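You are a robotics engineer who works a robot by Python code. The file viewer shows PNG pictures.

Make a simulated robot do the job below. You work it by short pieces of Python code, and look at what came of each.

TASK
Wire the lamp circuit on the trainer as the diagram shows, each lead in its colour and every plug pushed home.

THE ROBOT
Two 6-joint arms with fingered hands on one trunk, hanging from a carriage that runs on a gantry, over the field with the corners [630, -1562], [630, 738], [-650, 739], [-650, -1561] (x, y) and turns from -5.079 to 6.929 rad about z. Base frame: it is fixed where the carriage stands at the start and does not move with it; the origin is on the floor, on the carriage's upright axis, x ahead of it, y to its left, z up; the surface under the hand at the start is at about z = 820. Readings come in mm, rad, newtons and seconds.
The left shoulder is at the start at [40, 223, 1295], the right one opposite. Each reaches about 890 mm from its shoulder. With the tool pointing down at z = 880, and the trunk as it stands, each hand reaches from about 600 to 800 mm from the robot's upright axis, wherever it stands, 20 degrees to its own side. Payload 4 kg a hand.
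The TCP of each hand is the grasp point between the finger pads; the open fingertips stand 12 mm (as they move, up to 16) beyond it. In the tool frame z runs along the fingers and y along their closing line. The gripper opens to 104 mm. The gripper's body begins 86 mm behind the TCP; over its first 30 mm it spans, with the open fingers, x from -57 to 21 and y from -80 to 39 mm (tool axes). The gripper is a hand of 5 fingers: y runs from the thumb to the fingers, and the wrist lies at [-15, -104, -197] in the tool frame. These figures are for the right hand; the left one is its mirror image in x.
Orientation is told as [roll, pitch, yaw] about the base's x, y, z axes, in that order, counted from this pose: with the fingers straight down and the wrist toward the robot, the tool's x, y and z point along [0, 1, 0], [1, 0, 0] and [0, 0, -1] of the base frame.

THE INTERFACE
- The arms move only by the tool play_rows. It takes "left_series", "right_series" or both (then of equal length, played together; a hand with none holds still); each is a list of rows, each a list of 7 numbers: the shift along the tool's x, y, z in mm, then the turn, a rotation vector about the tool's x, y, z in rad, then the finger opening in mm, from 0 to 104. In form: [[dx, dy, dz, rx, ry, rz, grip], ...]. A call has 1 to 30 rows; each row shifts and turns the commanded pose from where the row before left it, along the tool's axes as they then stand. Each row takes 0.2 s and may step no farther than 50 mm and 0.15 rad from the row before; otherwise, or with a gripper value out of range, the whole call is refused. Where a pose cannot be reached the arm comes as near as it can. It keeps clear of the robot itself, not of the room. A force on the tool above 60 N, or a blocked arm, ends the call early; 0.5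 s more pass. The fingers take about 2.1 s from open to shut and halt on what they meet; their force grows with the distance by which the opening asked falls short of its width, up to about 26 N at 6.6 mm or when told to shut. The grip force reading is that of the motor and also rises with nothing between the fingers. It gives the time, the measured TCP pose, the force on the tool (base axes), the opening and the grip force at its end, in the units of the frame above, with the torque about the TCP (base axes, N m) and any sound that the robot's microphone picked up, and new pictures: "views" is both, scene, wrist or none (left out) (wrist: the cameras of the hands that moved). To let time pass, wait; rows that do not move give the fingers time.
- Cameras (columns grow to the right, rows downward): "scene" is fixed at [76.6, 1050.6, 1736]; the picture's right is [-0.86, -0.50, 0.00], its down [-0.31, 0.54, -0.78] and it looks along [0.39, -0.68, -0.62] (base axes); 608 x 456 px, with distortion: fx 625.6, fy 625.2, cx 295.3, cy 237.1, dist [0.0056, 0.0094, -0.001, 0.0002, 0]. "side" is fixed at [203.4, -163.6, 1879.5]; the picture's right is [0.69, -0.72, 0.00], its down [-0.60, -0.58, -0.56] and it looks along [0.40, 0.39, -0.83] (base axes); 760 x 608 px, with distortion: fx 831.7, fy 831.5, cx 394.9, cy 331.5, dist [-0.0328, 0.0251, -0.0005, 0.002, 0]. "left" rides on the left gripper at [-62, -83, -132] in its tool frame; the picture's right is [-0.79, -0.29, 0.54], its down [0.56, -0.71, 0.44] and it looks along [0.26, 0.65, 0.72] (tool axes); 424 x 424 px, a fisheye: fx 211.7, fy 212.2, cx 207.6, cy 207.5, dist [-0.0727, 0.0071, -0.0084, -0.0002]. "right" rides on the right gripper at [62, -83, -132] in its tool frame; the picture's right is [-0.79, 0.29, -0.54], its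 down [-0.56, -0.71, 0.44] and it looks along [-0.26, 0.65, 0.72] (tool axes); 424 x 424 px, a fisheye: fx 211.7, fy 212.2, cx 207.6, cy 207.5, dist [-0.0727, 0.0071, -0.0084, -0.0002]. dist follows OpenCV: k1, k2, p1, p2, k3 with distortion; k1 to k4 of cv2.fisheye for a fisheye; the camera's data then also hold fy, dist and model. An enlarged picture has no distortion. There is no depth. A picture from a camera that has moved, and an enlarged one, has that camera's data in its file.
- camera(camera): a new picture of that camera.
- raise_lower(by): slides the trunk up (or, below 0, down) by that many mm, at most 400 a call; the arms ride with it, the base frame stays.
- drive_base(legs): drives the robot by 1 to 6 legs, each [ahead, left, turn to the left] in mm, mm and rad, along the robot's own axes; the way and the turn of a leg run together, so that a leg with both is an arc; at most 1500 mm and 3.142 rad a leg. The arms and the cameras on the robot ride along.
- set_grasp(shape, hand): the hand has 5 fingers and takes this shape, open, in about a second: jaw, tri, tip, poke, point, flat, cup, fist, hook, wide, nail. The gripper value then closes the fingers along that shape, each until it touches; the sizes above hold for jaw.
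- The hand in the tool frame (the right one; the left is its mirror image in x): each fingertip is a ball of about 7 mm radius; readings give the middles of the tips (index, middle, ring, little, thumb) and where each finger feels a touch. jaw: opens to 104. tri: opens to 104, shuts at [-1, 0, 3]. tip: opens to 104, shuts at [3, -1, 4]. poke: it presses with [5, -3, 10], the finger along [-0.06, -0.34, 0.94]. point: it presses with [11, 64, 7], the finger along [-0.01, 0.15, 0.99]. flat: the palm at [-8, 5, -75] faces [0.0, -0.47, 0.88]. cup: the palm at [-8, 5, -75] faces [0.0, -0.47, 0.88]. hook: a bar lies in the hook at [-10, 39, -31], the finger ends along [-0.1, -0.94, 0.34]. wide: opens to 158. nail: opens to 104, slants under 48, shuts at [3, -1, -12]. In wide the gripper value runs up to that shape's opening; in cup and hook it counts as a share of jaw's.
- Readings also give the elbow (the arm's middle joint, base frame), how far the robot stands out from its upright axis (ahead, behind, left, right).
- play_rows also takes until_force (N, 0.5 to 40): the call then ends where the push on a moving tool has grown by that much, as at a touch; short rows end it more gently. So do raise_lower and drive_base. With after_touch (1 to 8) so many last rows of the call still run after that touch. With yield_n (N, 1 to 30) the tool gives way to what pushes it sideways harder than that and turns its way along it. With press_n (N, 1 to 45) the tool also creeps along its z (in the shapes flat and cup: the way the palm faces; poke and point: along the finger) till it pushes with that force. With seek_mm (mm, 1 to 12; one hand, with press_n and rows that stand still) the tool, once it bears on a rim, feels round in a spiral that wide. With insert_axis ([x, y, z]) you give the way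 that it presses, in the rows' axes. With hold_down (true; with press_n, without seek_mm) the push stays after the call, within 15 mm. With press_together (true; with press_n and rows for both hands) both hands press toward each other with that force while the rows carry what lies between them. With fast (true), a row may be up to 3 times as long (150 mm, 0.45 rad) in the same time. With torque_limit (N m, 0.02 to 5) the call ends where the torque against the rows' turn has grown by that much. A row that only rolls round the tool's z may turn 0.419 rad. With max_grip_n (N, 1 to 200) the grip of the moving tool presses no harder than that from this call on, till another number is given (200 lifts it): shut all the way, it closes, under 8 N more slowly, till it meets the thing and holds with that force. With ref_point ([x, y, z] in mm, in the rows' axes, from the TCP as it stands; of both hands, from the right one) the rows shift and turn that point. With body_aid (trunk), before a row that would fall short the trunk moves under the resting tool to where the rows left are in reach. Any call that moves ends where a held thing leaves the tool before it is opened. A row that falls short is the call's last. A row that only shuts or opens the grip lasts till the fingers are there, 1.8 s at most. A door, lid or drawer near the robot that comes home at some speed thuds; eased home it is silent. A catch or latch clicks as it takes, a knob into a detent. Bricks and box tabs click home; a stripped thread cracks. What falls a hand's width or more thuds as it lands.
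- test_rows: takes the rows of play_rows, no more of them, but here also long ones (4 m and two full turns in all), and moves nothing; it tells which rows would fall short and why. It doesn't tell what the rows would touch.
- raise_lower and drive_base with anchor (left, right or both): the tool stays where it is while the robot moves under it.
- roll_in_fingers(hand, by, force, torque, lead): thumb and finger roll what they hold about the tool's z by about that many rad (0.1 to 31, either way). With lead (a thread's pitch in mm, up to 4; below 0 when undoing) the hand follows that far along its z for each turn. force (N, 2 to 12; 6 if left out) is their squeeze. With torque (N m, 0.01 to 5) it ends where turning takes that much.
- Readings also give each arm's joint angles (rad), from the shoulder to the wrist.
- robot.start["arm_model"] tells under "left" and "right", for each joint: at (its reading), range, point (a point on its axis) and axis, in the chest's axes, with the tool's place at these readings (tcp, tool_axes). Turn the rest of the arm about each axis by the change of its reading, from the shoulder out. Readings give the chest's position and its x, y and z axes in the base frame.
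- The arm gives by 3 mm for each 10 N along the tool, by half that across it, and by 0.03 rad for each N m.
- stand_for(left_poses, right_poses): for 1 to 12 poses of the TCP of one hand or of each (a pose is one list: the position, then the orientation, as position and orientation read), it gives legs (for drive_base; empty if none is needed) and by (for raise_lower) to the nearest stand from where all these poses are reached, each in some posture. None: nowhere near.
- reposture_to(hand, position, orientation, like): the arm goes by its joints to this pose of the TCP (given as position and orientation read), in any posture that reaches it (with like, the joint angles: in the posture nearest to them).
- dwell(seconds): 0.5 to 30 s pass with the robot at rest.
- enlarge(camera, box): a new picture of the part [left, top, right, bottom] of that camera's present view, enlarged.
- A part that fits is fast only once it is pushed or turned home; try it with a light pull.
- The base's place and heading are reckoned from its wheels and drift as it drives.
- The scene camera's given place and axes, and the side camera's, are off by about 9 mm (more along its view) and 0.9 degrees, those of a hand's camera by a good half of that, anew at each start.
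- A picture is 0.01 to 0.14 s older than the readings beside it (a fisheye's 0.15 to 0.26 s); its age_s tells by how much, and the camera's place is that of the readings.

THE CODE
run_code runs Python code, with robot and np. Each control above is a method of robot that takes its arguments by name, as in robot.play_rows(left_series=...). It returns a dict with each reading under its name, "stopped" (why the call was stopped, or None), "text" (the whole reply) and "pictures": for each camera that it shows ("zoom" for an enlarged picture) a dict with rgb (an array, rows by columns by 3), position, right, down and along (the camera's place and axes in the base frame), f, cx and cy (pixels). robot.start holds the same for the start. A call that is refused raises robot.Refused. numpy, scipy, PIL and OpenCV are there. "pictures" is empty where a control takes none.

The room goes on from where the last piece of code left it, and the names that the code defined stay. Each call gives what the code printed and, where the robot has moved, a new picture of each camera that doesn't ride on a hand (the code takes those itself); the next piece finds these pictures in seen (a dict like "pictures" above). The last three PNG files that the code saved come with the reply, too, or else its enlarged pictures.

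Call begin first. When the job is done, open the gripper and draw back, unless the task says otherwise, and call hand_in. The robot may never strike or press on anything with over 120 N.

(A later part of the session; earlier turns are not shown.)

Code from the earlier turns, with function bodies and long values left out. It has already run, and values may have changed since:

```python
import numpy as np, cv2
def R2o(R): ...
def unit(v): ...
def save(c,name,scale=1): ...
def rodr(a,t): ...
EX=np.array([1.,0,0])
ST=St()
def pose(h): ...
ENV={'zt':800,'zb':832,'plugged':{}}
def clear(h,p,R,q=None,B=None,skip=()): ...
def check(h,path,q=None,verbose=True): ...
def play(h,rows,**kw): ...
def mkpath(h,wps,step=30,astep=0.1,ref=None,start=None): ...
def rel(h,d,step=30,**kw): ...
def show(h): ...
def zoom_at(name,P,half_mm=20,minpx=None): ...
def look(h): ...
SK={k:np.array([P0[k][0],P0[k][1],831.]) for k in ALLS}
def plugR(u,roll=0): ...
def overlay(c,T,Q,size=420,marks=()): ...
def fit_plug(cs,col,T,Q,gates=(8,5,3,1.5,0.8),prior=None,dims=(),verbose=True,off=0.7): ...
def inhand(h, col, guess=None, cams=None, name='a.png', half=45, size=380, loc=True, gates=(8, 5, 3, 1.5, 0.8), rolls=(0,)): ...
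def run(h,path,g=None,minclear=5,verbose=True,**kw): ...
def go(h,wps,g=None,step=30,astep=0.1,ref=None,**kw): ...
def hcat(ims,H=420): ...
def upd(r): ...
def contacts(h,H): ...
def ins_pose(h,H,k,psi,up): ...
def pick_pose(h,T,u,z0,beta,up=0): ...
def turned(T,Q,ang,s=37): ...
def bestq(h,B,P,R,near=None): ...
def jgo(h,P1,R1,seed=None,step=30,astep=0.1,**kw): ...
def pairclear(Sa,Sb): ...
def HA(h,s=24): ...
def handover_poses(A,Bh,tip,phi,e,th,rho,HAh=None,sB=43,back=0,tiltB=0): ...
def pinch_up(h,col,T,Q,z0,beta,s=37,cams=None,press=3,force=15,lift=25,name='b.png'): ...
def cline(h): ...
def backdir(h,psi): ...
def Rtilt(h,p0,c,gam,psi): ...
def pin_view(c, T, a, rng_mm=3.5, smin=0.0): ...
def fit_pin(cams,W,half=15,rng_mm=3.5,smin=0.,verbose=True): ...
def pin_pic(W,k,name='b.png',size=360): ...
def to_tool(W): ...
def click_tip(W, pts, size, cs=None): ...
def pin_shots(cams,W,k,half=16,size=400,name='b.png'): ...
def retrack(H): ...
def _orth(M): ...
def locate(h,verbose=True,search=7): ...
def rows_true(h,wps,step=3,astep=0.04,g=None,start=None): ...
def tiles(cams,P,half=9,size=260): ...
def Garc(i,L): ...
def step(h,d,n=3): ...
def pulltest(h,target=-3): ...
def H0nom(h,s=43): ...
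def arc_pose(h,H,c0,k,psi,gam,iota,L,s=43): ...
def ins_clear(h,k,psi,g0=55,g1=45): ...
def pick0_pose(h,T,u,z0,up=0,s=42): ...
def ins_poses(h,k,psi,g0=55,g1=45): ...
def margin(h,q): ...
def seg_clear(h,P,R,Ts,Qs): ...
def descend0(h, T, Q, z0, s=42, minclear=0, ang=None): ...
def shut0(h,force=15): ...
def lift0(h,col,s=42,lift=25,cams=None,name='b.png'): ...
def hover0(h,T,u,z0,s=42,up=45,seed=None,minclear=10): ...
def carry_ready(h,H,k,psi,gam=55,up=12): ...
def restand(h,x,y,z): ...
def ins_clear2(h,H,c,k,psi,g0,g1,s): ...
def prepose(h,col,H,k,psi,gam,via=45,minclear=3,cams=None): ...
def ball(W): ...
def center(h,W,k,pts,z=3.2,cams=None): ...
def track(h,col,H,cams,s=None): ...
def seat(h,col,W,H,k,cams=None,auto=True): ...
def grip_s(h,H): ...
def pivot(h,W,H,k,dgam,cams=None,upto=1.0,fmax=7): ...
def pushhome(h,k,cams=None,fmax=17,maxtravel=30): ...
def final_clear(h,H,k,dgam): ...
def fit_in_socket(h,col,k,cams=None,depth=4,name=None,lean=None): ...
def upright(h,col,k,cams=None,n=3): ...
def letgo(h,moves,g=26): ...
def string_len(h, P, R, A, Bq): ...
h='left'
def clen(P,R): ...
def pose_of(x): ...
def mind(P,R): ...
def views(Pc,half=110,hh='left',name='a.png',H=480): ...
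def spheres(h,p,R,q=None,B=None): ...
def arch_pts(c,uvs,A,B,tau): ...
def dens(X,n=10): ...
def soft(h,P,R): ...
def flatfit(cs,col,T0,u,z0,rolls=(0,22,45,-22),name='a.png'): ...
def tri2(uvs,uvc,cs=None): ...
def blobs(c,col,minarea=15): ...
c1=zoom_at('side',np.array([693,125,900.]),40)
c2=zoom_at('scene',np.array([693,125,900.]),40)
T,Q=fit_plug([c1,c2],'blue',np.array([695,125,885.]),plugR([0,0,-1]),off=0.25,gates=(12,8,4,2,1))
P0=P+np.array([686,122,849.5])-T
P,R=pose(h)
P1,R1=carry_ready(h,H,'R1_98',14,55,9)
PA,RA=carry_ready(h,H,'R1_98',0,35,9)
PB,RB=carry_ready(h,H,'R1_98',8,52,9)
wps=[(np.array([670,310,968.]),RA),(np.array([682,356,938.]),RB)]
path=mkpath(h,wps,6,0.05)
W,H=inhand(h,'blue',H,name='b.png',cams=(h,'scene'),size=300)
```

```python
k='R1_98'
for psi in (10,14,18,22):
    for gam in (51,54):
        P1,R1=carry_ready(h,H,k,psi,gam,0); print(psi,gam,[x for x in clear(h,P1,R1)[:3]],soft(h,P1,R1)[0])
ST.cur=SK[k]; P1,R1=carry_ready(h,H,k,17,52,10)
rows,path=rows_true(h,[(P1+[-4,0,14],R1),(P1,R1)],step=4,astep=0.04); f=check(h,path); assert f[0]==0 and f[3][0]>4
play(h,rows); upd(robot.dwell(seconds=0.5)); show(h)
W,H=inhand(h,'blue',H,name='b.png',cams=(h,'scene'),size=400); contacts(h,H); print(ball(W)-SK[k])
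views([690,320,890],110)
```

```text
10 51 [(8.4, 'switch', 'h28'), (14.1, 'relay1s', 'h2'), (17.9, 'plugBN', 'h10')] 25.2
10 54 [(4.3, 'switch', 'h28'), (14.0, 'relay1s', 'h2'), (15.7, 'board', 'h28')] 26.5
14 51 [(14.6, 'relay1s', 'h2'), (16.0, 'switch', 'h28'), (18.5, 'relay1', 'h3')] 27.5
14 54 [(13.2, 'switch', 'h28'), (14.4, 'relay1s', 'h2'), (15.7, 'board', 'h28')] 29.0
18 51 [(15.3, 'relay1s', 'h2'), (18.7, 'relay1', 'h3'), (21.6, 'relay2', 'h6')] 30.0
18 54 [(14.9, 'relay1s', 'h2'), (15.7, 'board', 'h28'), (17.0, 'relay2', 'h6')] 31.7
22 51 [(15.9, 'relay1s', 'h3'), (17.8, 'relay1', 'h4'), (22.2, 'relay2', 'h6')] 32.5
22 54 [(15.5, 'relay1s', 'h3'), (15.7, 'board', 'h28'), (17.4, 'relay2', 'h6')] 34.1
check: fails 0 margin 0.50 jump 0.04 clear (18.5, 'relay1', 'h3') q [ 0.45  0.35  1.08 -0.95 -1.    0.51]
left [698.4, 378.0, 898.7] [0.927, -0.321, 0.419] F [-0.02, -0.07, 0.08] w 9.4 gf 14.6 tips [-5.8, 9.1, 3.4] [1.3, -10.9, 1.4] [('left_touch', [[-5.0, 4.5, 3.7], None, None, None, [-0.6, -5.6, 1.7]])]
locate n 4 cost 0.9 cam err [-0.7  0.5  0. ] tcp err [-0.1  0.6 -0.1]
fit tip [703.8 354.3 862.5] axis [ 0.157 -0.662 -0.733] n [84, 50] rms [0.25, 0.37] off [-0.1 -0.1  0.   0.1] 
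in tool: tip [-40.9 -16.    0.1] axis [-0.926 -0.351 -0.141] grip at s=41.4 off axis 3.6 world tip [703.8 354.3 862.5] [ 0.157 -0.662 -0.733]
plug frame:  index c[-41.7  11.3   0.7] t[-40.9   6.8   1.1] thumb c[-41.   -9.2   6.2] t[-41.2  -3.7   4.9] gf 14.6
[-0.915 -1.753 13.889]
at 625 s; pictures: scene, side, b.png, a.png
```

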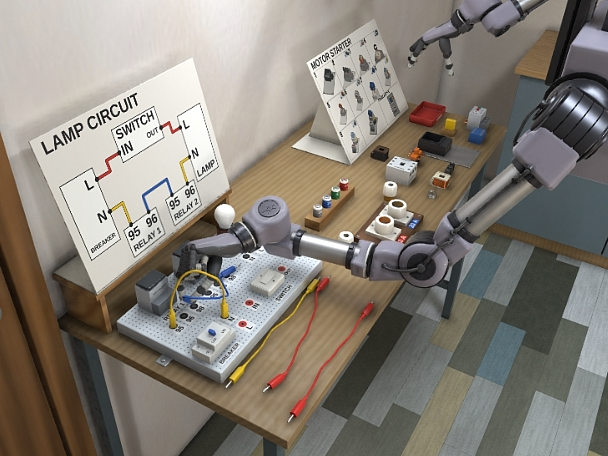

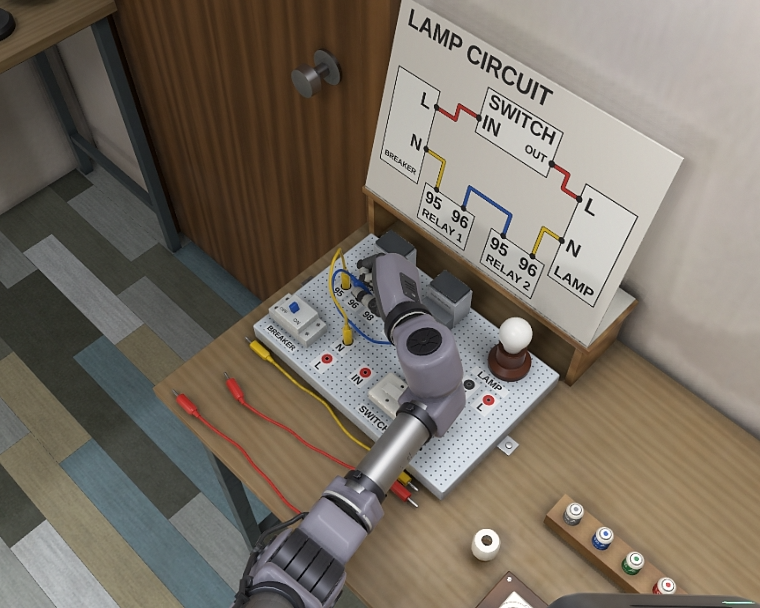

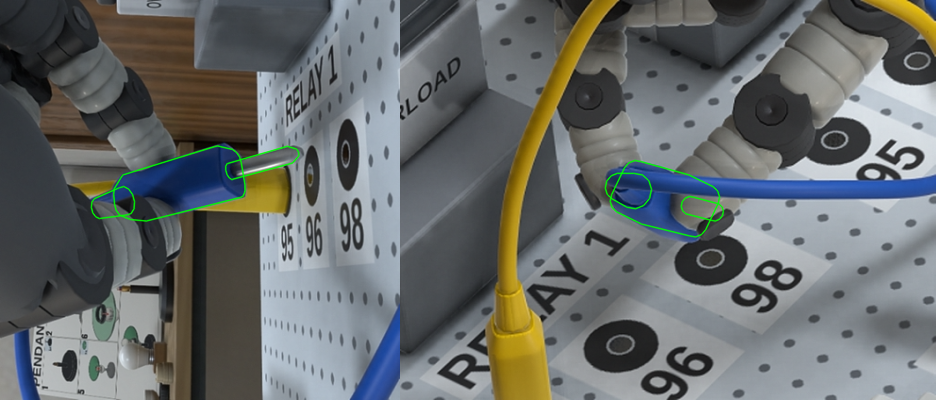

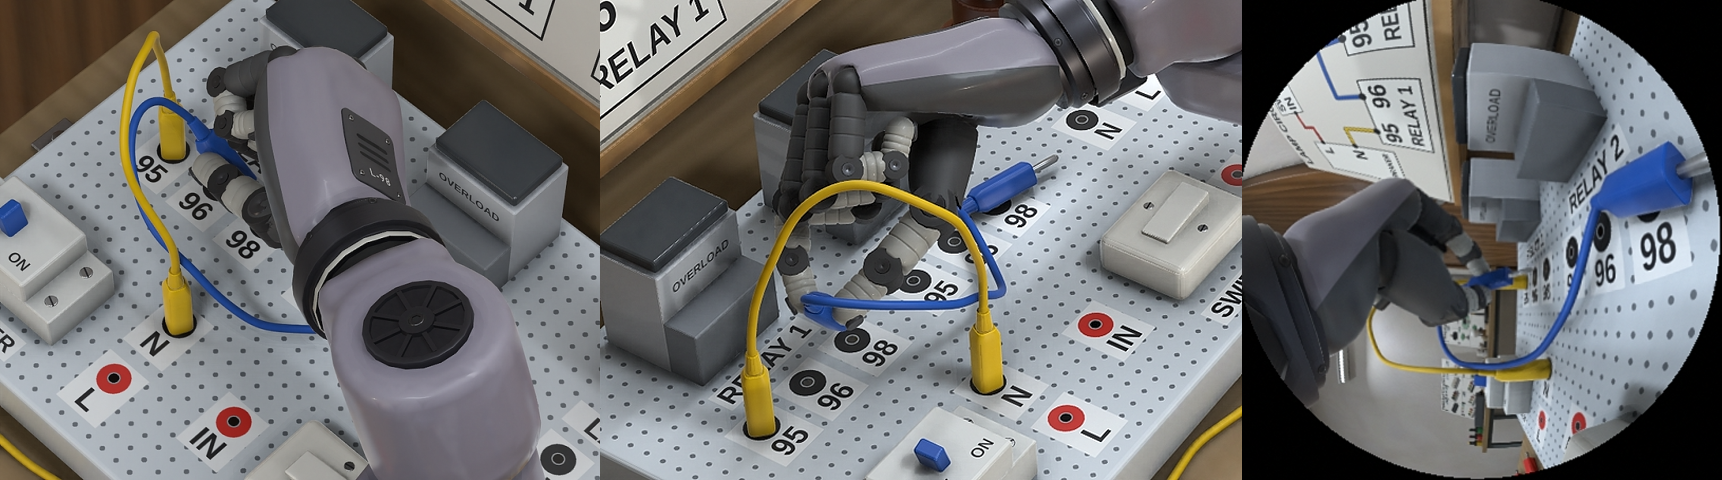

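```python
W,H=inhand(h,'blue',H,name=None,cams=(h,'scene','side'),size=400); contacts(h,H)
P1,R1=carry_ready(h,H,k,17,51,4); print(clear(h,P1,R1)[:3],np.round(spheres(h,P1,R1)[28][0]))
rows,path=rows_true(h,[(P1,R1)],step=3,astep=0.03); play(h,rows); upd(robot.dwell(seconds=0.5)); show(h)
W,H=inhand(h,'blue',H,name='b.png',cams=(h,'scene','side'),size=400); contacts(h,H); print(ball(W)-SK[k])
save(np.hstack(tiles((h,'scene','side'),SK[k]+[0,0,3],12,400)),'a.png')
```

```text
locate n 4 cost 0.9 cam err [-0.7  0.5  0. ] tcp err [-0.1  0.6 -0.1]
fit tip [703.5 354.5 862.3] axis [ 0.15  -0.658 -0.738] n [83, 52, 99] rms [0.23, 0.38, 0.24] off [-0.  -0.1  0.1  0.1 -0.  -0. ] 
in tool: tip [-40.8 -16.2   0.4] axis [-0.924 -0.357 -0.134] grip at s=41.4 off axis 3.6 world tip [703.5 354.5 862.3] [ 0.15  -0.658 -0.738]
plug frame:  index c[-41.8  11.3   0.4] t[-40.9   6.7   0.9] thumb c[-40.9  -9.1   6.5] t[-41.1  -3.7   5.1] gf 14.6
[(13.0, 'board', 'h28'), (18.0, 'relay1s', 'h2'), (18.6, 'relay1', 'h3')] [680. 212. 882.]
left [696.8, 377.6, 892.2] [0.988, -0.367, 0.423] F [0.37, 0.16, -0.01] w 9.4 gf 14.9 tips [-5.8, 9.1, 3.4] [1.3, -10.9, 1.4] [('left_touch', [[-4.9, 5.2, 2.9], None, None, None, [-1.4, -6.0, 1.5]])]
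locate n 2 cost 1.8 cam err [-0.2  1.8  0.1] tcp err [0.2 1.1 0.4]
fit tip [700.3 350.8 860.5] axis [ 0.104 -0.742 -0.662] n [68, 48, 92] rms [0.38, 0.37, 0.33] off [ 0.1 -0.1 -0.  -0.1 -0.2  0. ] 
in tool: tip [-37.3 -19.4  -7.6] axis [-0.849 -0.433 -0.303] grip at s=40.8 off axis 2.6 world tip [700.3 350.8 860.5] [ 0.104 -0.742 -0.662]
plug frame:  index c[-42.4  11.3  -0.8] t[-41.3   7.5   0.4] thumb c[-39.1  -8.9   5.4] t[-39.   -3.5   3.9] gf 14.9
[-4.31  -5.064 11.682]
at 627 s; pictures: scene, side, b.png, a.png
```

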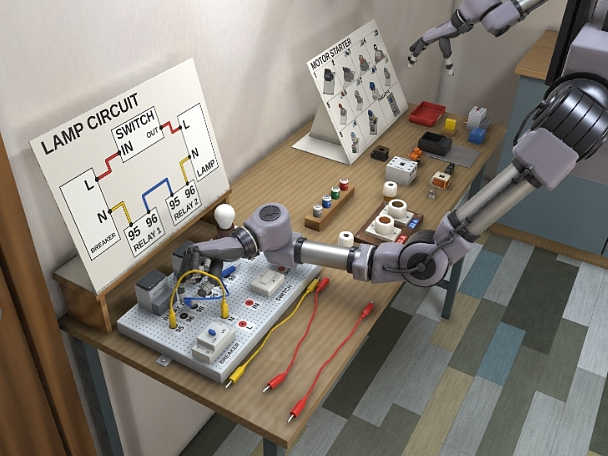

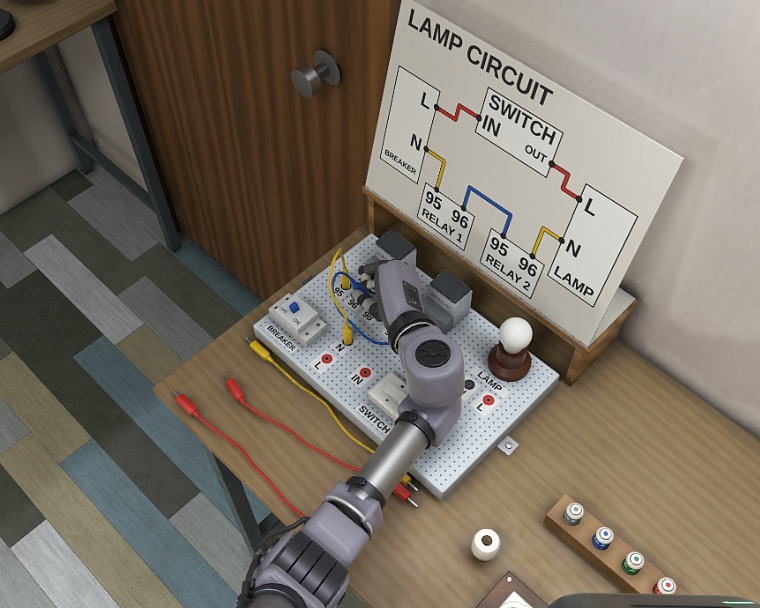

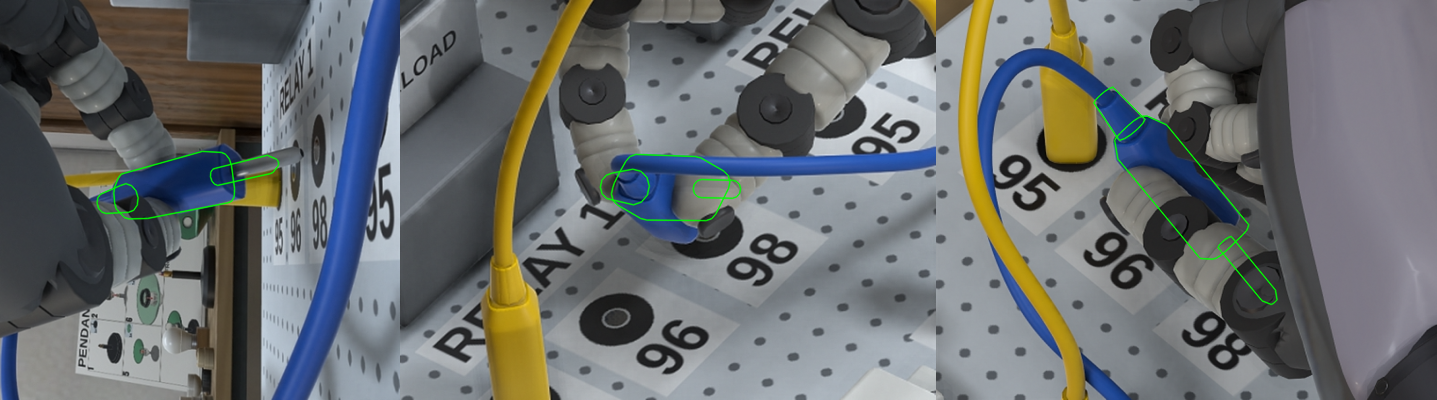

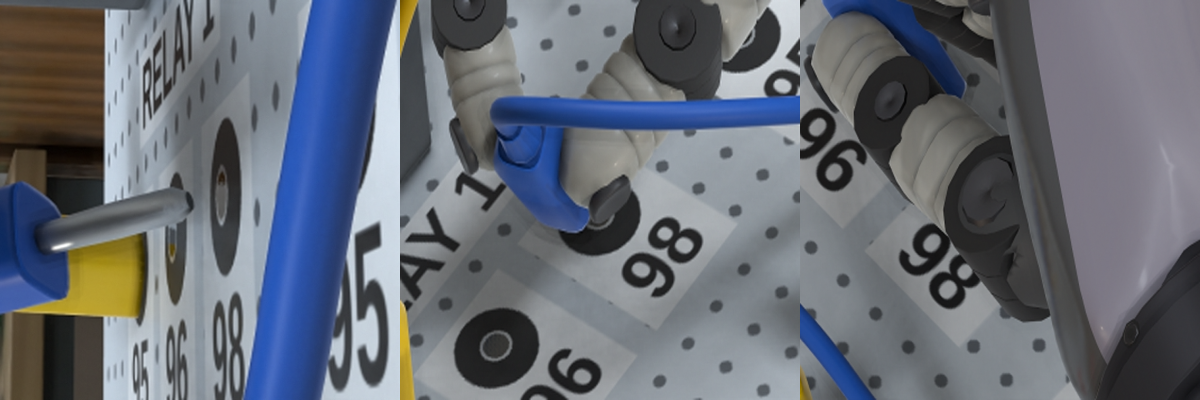

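```python
def mkH(tip,a,rolldeg):
    a=unit(a); f=np.array(ST.r[h+'_fingertips']); c=f[0]-f[4]; c=unit(c-a*(a@c)); Q=np.c_[a,c,np.cross(a,c)]@rodr(EX,np.radians(rolldeg)); return np.array(tip,float),Q
Hp=mkH([-40.8,-16.2,0.4],[-0.924,-0.357,-0.134],16); contacts(h,Hp)
W,H=inhand(h,'blue',Hp,name='b.png',cams=(h,'scene','side'),size=400,gates=(1.8,1.2,0.8),half=40); contacts(h,H); print(ball(W)-SK[k])
```

```text
plug frame:  index c[-41.8  11.3   0.5] t[-41.2   7.5   1.7] thumb c[-40.9  -9.2   6.4] t[-40.2  -3.8   5.1] gf 14.9
locate n 2 cost 1.8 cam err [-0.2  1.8  0.1] tcp err [0.2 1.1 0.4]
fit tip [704.4 361.2 853.2] axis [ 0.204 -0.516 -0.832] n [100, 51, 93] rms [0.21, 0.34, 0.21] off [ 0.1  0.   0.   0.  -0.  -0.1] 
in tool: tip [-41.1 -14.6   4.3] axis [-0.946 -0.322 -0.042] grip at s=41.1 off axis 3.6 world tip [704.4 361.2 853.2] [ 0.204 -0.516 -0.832]
plug frame:  index c[-41.   11.2   1.7] t[-40.6   7.3   2.5] thumb c[-41.2  -9.8   5.4] t[-40.2  -4.3   4.8] gf 14.9
[-0.392  4.84   4.715]
at 627 s; pictures: b.png
```

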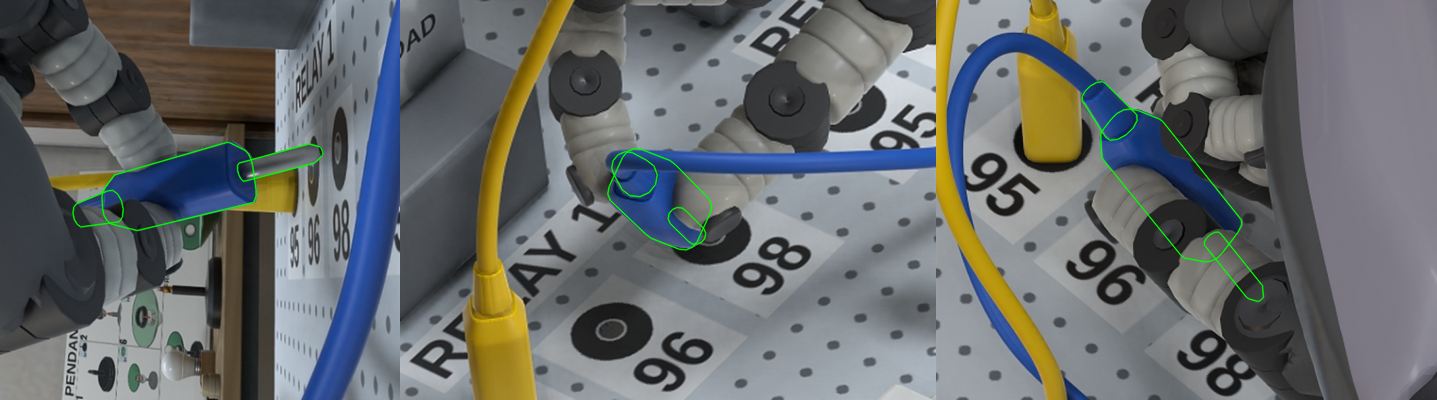

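```python
def tile1(k,half=6,size=300,dz=1.5,cams=None):
    look(h); return tiles(cams or (h,),SK[k]+[0,0,dz],half,size)
pics=[]
F=step(h,[0.6,-3.2,-1.2]); print(F); pics+=tile1(k)
for i in range(5):
    F=step(h,[0.0,0,-0.8]); print(F); pics+=tile1(k)
    if F[2]>0.9: break
save(np.hstack(pics),'a.png')
```

```text
[-0.04 -0.08 -0.14]
[ 0.06  0.26 -0.07]
[ 0.18 -0.05  0.02]
[-0.57  0.38  0.82]
[-0.86  0.1   0.95]
at 631 s; pictures: scene, side, a.png
```

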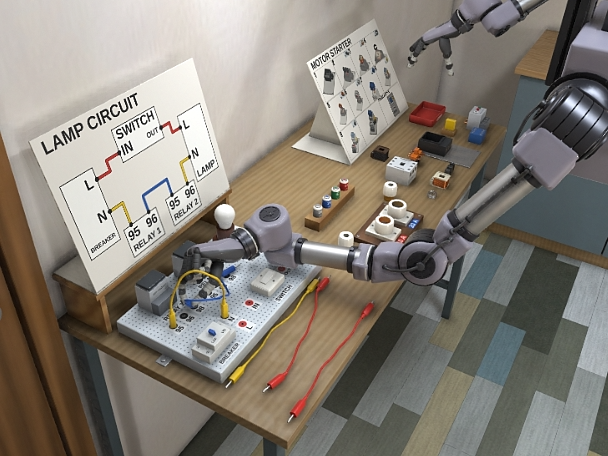

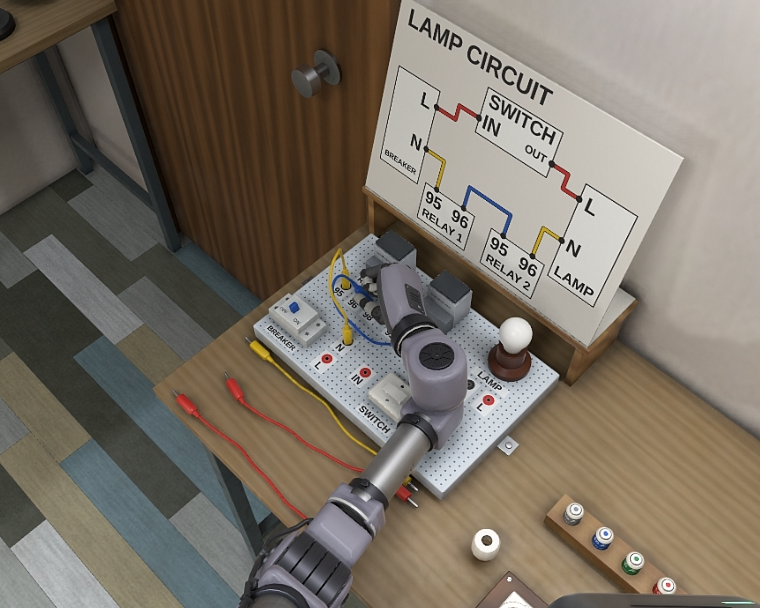

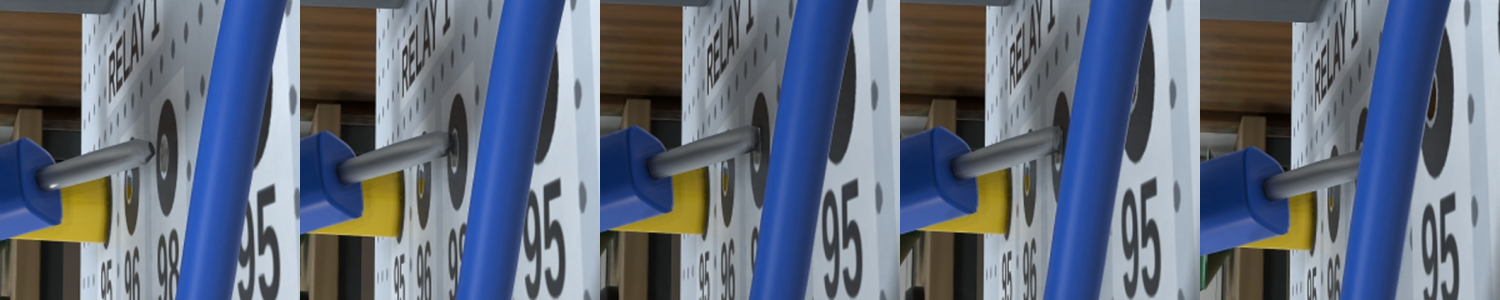

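```python
print(step(h,[-0.9,0,0]))
for i in range(4):
    F=step(h,[0.0,-0.4,-0.7]); print(F)
    if F[2]>1.5: break
print('probe -y',step(h,[0.3,-1.5,0]))
print('probe -y',step(h,[0.3,-1.2,0]))
print('back',step(h,[-0.4,1.8,0]))
W,H2=inhand(h,'blue',H,name='b.png',cams=(h,'scene','side'),size=400,gates=(1.8,1.2,0.8),half=40); contacts(h,H2); print(ball(W)-SK[k])
```

```text
[-0.14 -0.28  0.1 ]
[ 0.45  0.06 -0.02]
[ 0.16 -0.21  0.43]
[-0.62  0.89  0.57]
[-0.36  1.24  2.15]
probe -y [-0.83  1.77  3.04]
probe -y [-0.42  2.13  3.53]
back [-0.73  1.49  2.77]
locate n 1 cost 0.3 cam err [0.7 0.4 0.3] tcp err [0.6 0.4 0.1]
fit tip [705.2 356.3 847.5] axis [ 0.204 -0.541 -0.816] n [102, 59, 95] rms [0.26, 0.34, 0.23] off [ 0.  -0.1  0.  -0.  -0.1  0. ] 
in tool: tip [-40.7 -14.5   3.4] axis [-0.94  -0.332 -0.073] grip at s=40.6 off axis 3.5 world tip [705.2 356.3 847.5] [ 0.204 -0.541 -0.816]
plug frame:  index c[-40.6  10.8   2.1] t[-40.9   7.2   3.2] thumb c[-40.6 -10.3   4.9] t[-39.9  -5.2   3.6] gf 15.7
[ 0.405 -0.023 -0.938]
at 639 s; pictures: scene, side, b.png
```

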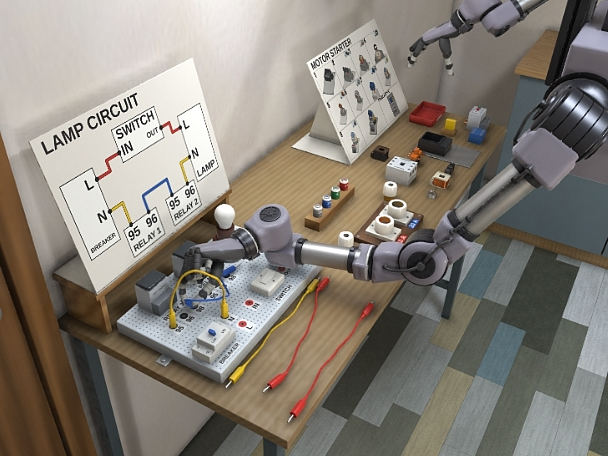

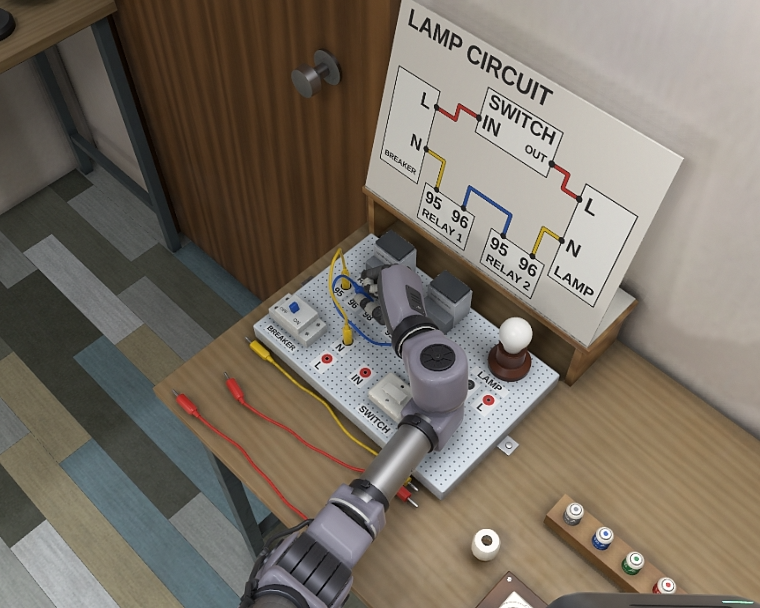

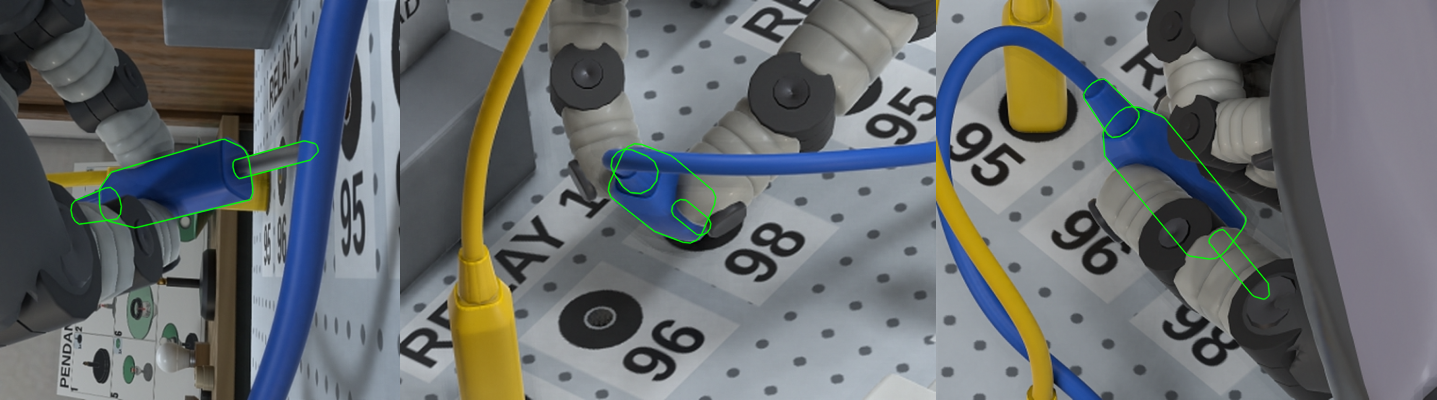

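```python
H=H2; print(final_clear(h,H,k,13))
pivot(h,W,H,k,13); show(h)
T,Q=fit_in_socket(h,'blue',k,cams=(h,'scene'),depth=6,name='a.png')
```

```text
(True, array([ 0.46,  0.31,  1.09, -0.87, -1.04,  0.59]), [(11.8, 'relay2', 'h6'), (13.9, 'relay1s', 'h1'), (15.6, 'board', 'h7')])
start incl 54 L 37.7 s 40.6
  incl 59 [-0.87  2.78  4.38] 15.2
  incl 64 [-1.03  2.59  2.99] 14.5
  incl 69 [-0.85  1.44  0.8 ] 15.1
  incl 75 [-0.07 -0.31  0.91] 14.8
  incl 80 [-0.71  0.76  1.22] 15.1
  incl 85 [1.04 1.03 0.23] 15.1
  incl 90 [0.93 1.39 1.17] 14.7
left [703.8, 354.5, 888.1] [0.747, -0.34, 0.513] F [0.93, 1.39, 1.17] w 8.0 gf 14.7 tips [-5.6, 7.3, 3.3] [2.0, -6.9, 1.1] [('left_touch', [[-4.8, 5.5, 3.6], None, None, None, [1.2, -5.1, 1.0]])]
  in socket: depth 4.2 lean deg [-0.7  1.2] score 176
at 649 s; pictures: scene, side, b.png, a.png
```

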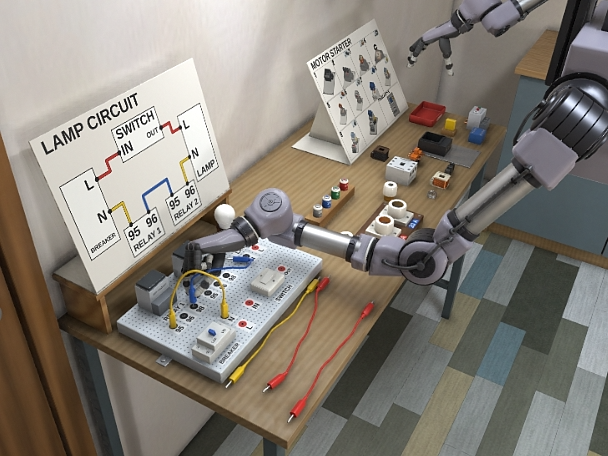

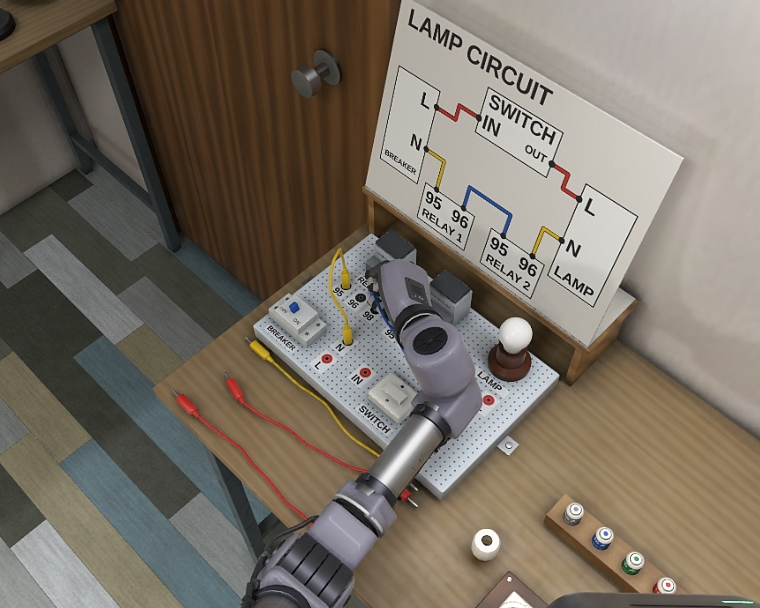

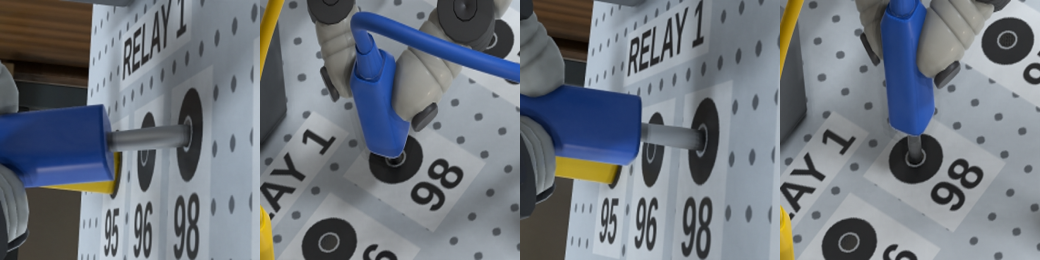

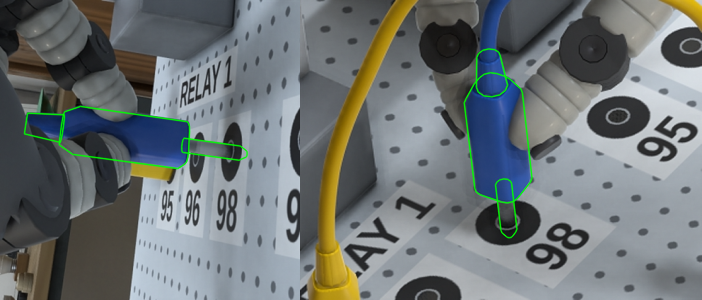

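```python
H=to_tool((T,Q)); contacts(h,H); print(np.round(Q,2),T)
save(hcat([zoom_at(n,SK[k]+[0,0,35],32)['rgb'] for n in (h,'scene','side')],560),'b.png')
views([690,300,890],120)
```

```text
plug frame:  index c[-39.6   8.7   2.2] t[-39.3   6.7   2.1] thumb c[-41.3  -7.3   4.4] t[-41.5  -5.3   4.3] gf 14.7
[[ 0.01  0.99  0.12]
 [-0.02  0.12 -0.99]
 [-1.    0.01  0.02]] [704.432 357.26  845.809]
at 649 s; pictures: a.png
```

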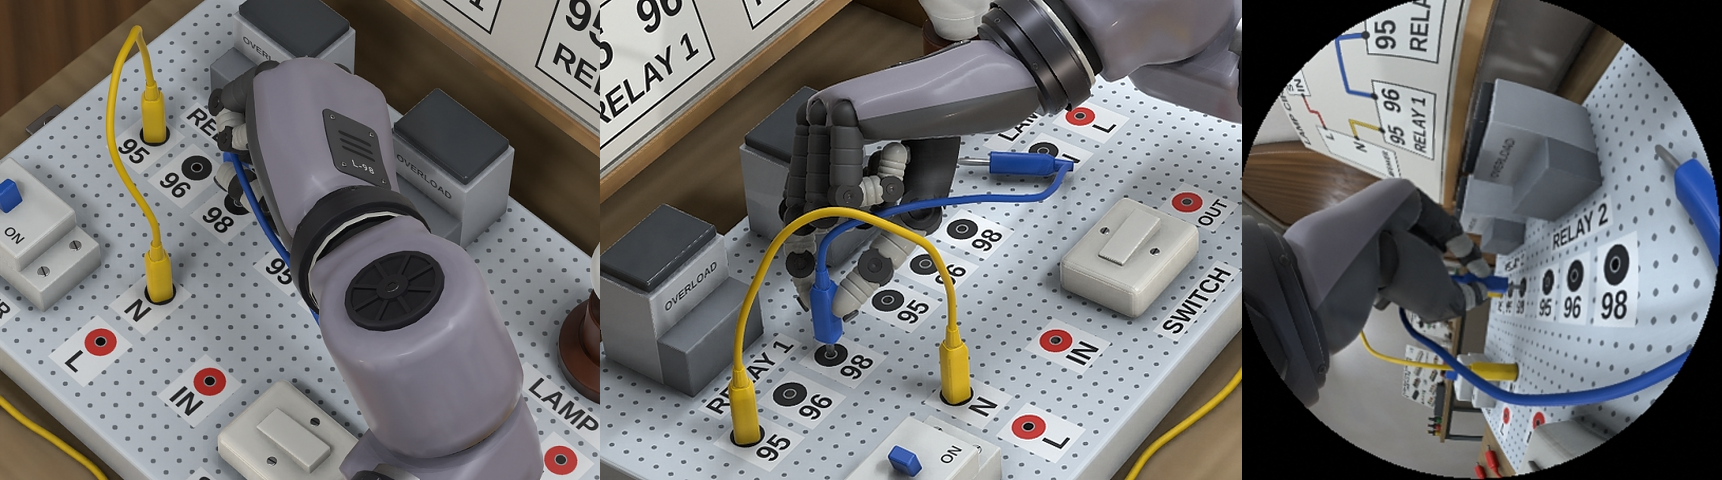

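```python
F=np.array(ST.r['left_mean force']); F=step(h,[0.45*F[0],0.45*F[1],0.5]); print(F)
for i in range(4): F=step(h,[np.clip(0.4*F[0],-.6,.6),np.clip(0.4*F[1],-.6,.6),2.0],2); print(F)
k='R1_96'; ST.cur=SK[k]
rel(h,SK['R1_96']-SK['R1_98'],step=4); upd(robot.dwell(seconds=0.5)); show(h)
W,H=inhand(h,'blue',H,name='b.png',cams=(h,'scene'),size=400,gates=(4,2.5,1.5,0.8),half=40); contacts(h,H); print(W[0]-SK[k],W[1][:,0]); print(clear(h,*ST.true)[:3])
P,R=ST.true; print(clear(h,P+[0,0,-22],R)[:4])
```

```text
[1.03 0.96 0.02]
[0.43 1.03 0.  ]
[-0.09  0.13  0.12]
[-0.19 -0.32  0.13]
[-0.09 -0.08 -0.52]
left [704.3, 387.7, 898.3] [0.746, -0.338, 0.513] F [-0.08, 0.32, -0.1] w 8.1 gf 14.6 tips [-5.6, 7.3, 3.3] [4.0, -7.1, 1.7] [('left_touch', [[-4.8, 5.1, 2.7], None, None, None, [2.1, -5.1, 1.1]])]
locate n 6 cost 0.9 cam err [0.4 0.8 0. ] tcp err [0.9 0.3 0.3]
fit tip [699.7 383.4 856.5] axis [-0.124 -0.205 -0.971] n [106, 111] rms [0.2, 0.19] off [-0.1 -0.1  0.1  0.1] 
in tool: tip [-26.3 -20.6  26.5] axis [-0.661 -0.519  0.542] grip at s=40.6 off axis 2.4 world tip [699.7 383.4 856.5] [-0.124 -0.205 -0.971]
plug frame:  index c[-40.8   9.2   1.4] t[-40.5   6.9   2.3] thumb c[-40.5  -8.1   3.3] t[-40.6  -5.4   4. ] gf 14.6
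[-4.648 -6.064  6.333] [-0.124 -0.205 -0.971]
[(12.8, 'relay1', 'h3'), (16.7, 'plugR1_95', 'h0'), (19.5, 'relay1s', 'h1')]
[(5.0, 'relay1s', 'h2'), (8.9, 'relay1', 'h4'), (14.2, 'board', 'h7'), (16.7, 'plugR1_95', 'h0')]
at 655 s; pictures: scene, side, b.png
```

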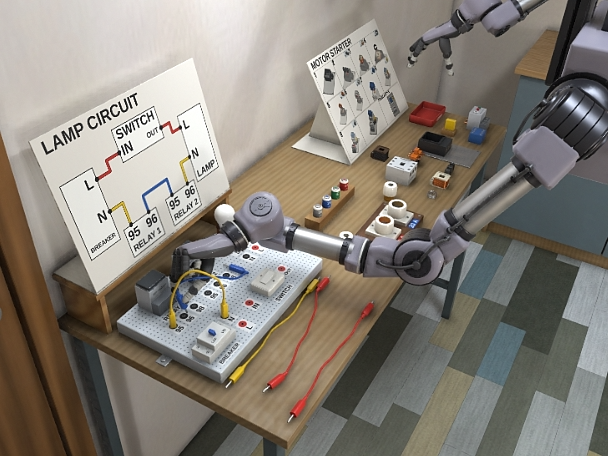

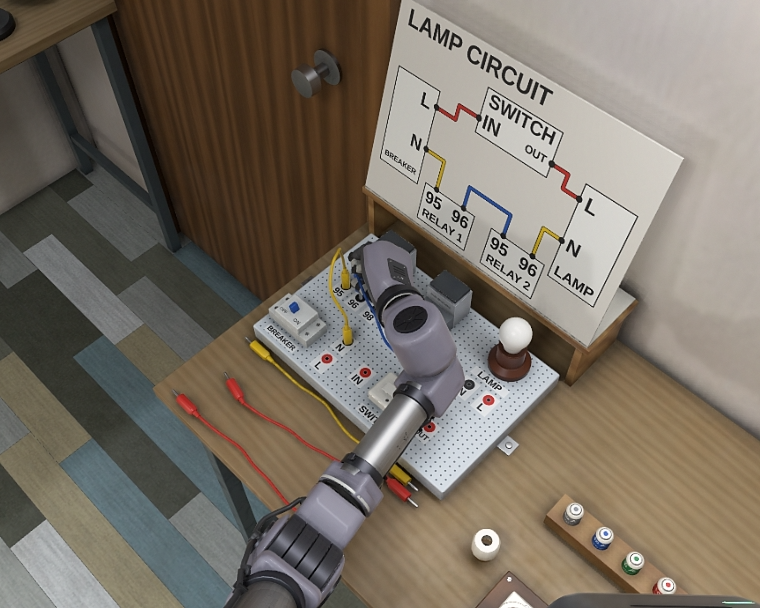

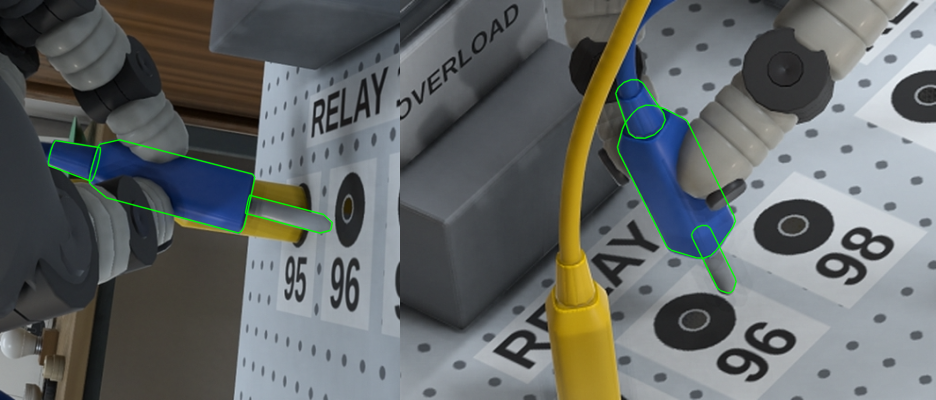

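```python
pt,Rt=ST.true; a=W[1][:,0]; at=unit([0,-0.17,-1]); w=np.cross(a,at); Rr=rodr(unit(w),np.arcsin(np.linalg.norm(w)))
R1=Rr@Rt; P1=SK[k]+[0,0,3.5]-R1@H[0]; print(clear(h,P1,R1)[:3],clear(h,P1+[0,-6,-21],R1)[:3])
rows,path=rows_true(h,[(P1,R1)],step=2.5,astep=0.03); f=check(h,path); assert f[0]==0
play(h,rows); upd(robot.dwell(seconds=0.5))
W,H=inhand(h,'blue',H,name=None,cams=(h,'scene'),gates=(4,2.5,1.5,0.8),half=40); print(ball(W)-SK[k],W[1][:,0])
W,H=seat(h,'blue',W,H,k)
```

```text
[(11.9, 'plugR1_95', 'h0'), (16.4, 'relay1', 'h3'), (20.4, 'relay1s', 'h1')] [(7.9, 'relay1s', 'h2'), (11.9, 'board', 'h7'), (13.8, 'relay1', 'h4')]
check: fails 0 margin 0.53 jump 0.04 clear (11.9, 'plugR1_95', 'h0') q [ 0.44  0.39  1.07 -0.9  -0.96  0.75]
locate n 5 cost 1.9 cam err [1.2 0.4 0.5] tcp err [ 1.7 -0.2  1.2]
fit tip [703.9 388.5 853. ] axis [-0.006 -0.172 -0.985] n [103, 107] rms [0.19, 0.17] off [-0.  -0.1  0.1  0.1] 
in tool: tip [-26.3 -20.8  26.4] axis [-0.66  -0.523  0.539] grip at s=40.6 off axis 2.4 world tip [703.9 388.5 853. ] [-0.006 -0.172 -0.985]
[-0.415 -0.598  4.844] [-0.006 -0.172 -0.985]
ball-socket [-0.4 -0.5  3.4] F [-0.19, 0.0, -0.24]
ball-socket [-0.3 -0.4  2.1] F [0.22, -0.11, -0.07]
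F [ 0.   -0.74  1.95] 4
ball-socket [ 0.4 -0.5 -1.7] axis [-0.03  -0.188 -0.982]
at 665 s; pictures: scene, side, b.png
```

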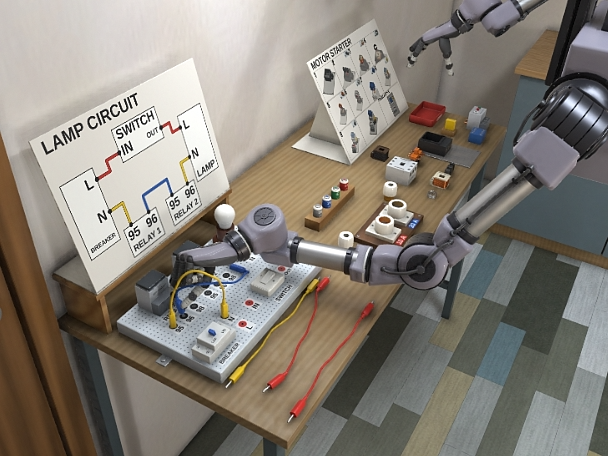

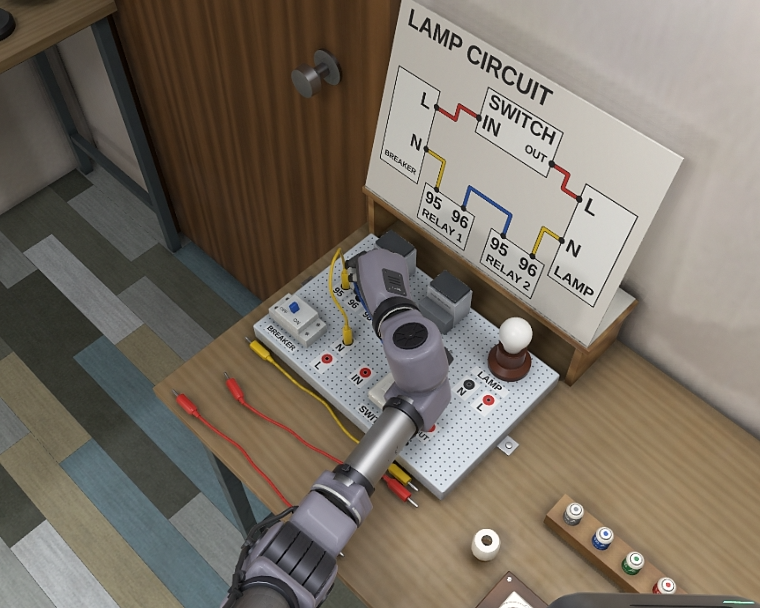

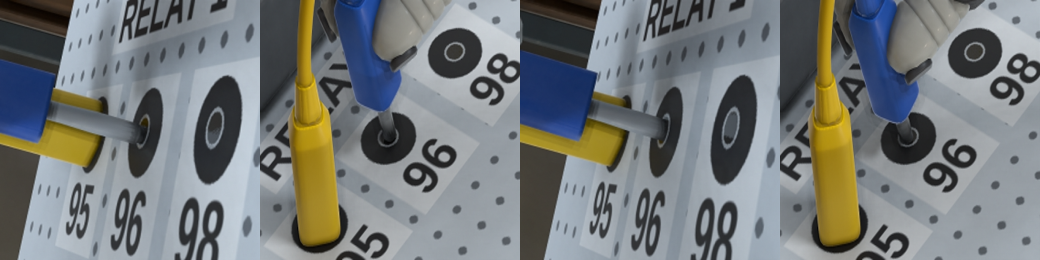

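```python
l=upright(h,'blue',k); print(l)
if l<0.06:
    snap=pushhome(h,k); show(h)
```

```text
in socket: depth 3.4 lean deg [ 1.9 10.8] score 175
  F [1.09 0.88 2.31]
  in socket: depth 5.1 lean deg [1.2 3.4] score 181
  F [1.02 0.75 2.37]
  in socket: depth 5.4 lean deg [1.4 0.1] score 184
0.02512424854010538
heard snap
snap True travel 20.6 [[-1.0, -1.8, 10.2], [-0.5, -0.7, 10.6], [-0.7, -0.4, 11.3], [-0.7, -0.2, 12.7], [-1.2, -0.6, 13.4], [1.5, 0.1, 9.3]] gf 15.1
after [1.19 0.2  9.91]
left [704.1, 381.6, 868.4] [0.717, -0.47, 0.544] F [1.19, 0.2, 9.91] w 7.5 gf 14.8 tips [-5.5, 7.9, 2.6] [7.4, -3.7, -0.5] [('left_touch', [[-5.1, 4.5, 3.0], None, None, None, [5.0, -2.0, 0.1]])]
at 681 s; pictures: scene, side, b.png, a.png
```

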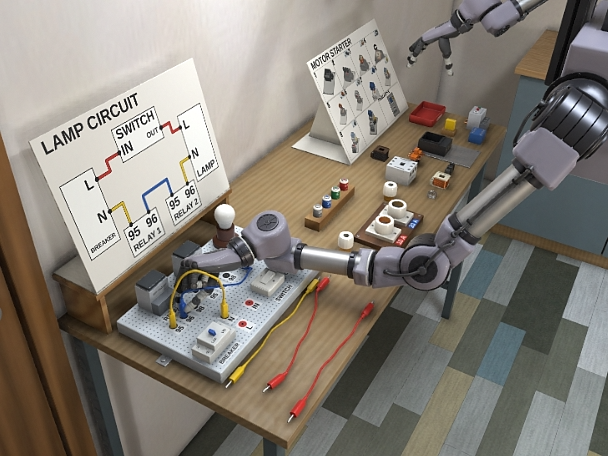

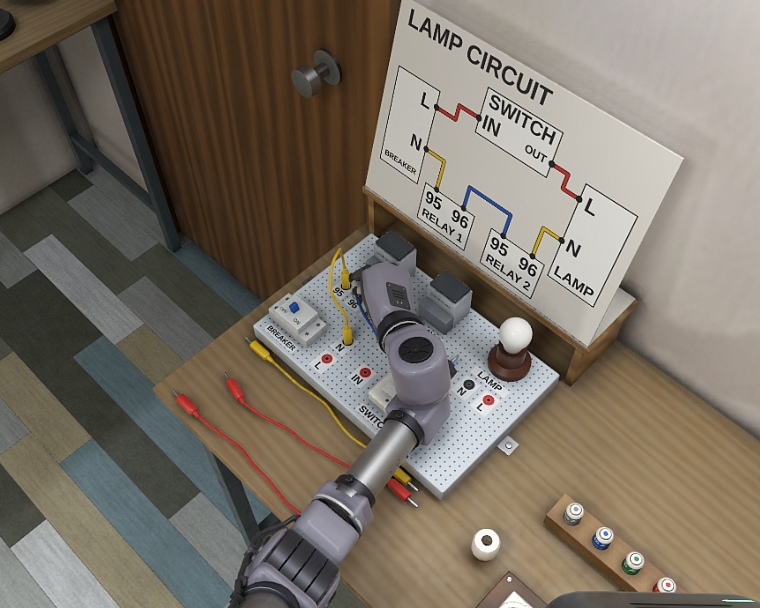

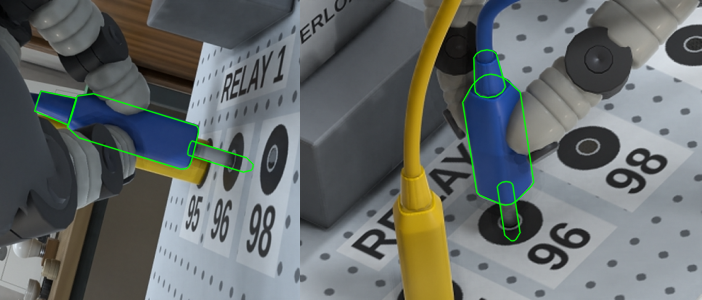

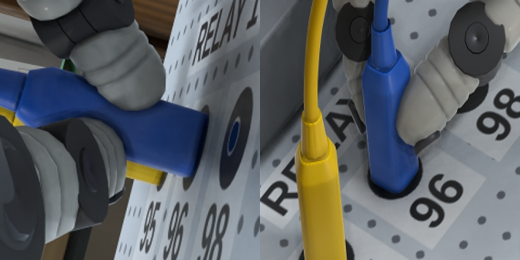

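```python
pulltest(h)
P,R=pose(h); print(-R[:,2])
letgo(h,[np.array([-3,-12,12.]),np.array([-6,-14,22.]),np.array([-10,-8,45.])],g=22)
ENV['plugged']['R1_96']=SK['R1_96']; show(h)
views([690,300,900],135)
```

```text
pull [ 0.74  0.49 -5.35]
[ 0.053 -0.737  0.674]
check: fails 0 margin 0.50 jump 0.03 clear (7.1, 'relay1s', 'h2') q [ 0.4   0.38  1.22 -0.86 -1.05  0.66]
out [-0.2, -0.4, 0.1]
left [694.9, 374.5, 915.1] [0.716, -0.46, 0.546] F [-0.2, -0.4, 0.1] w 20.3 gf 0.0 tips [-7.1, 16.6, 4.0] [0.7, -19.4, 2.7] []
at 690 s; pictures: scene, side, a.png
```

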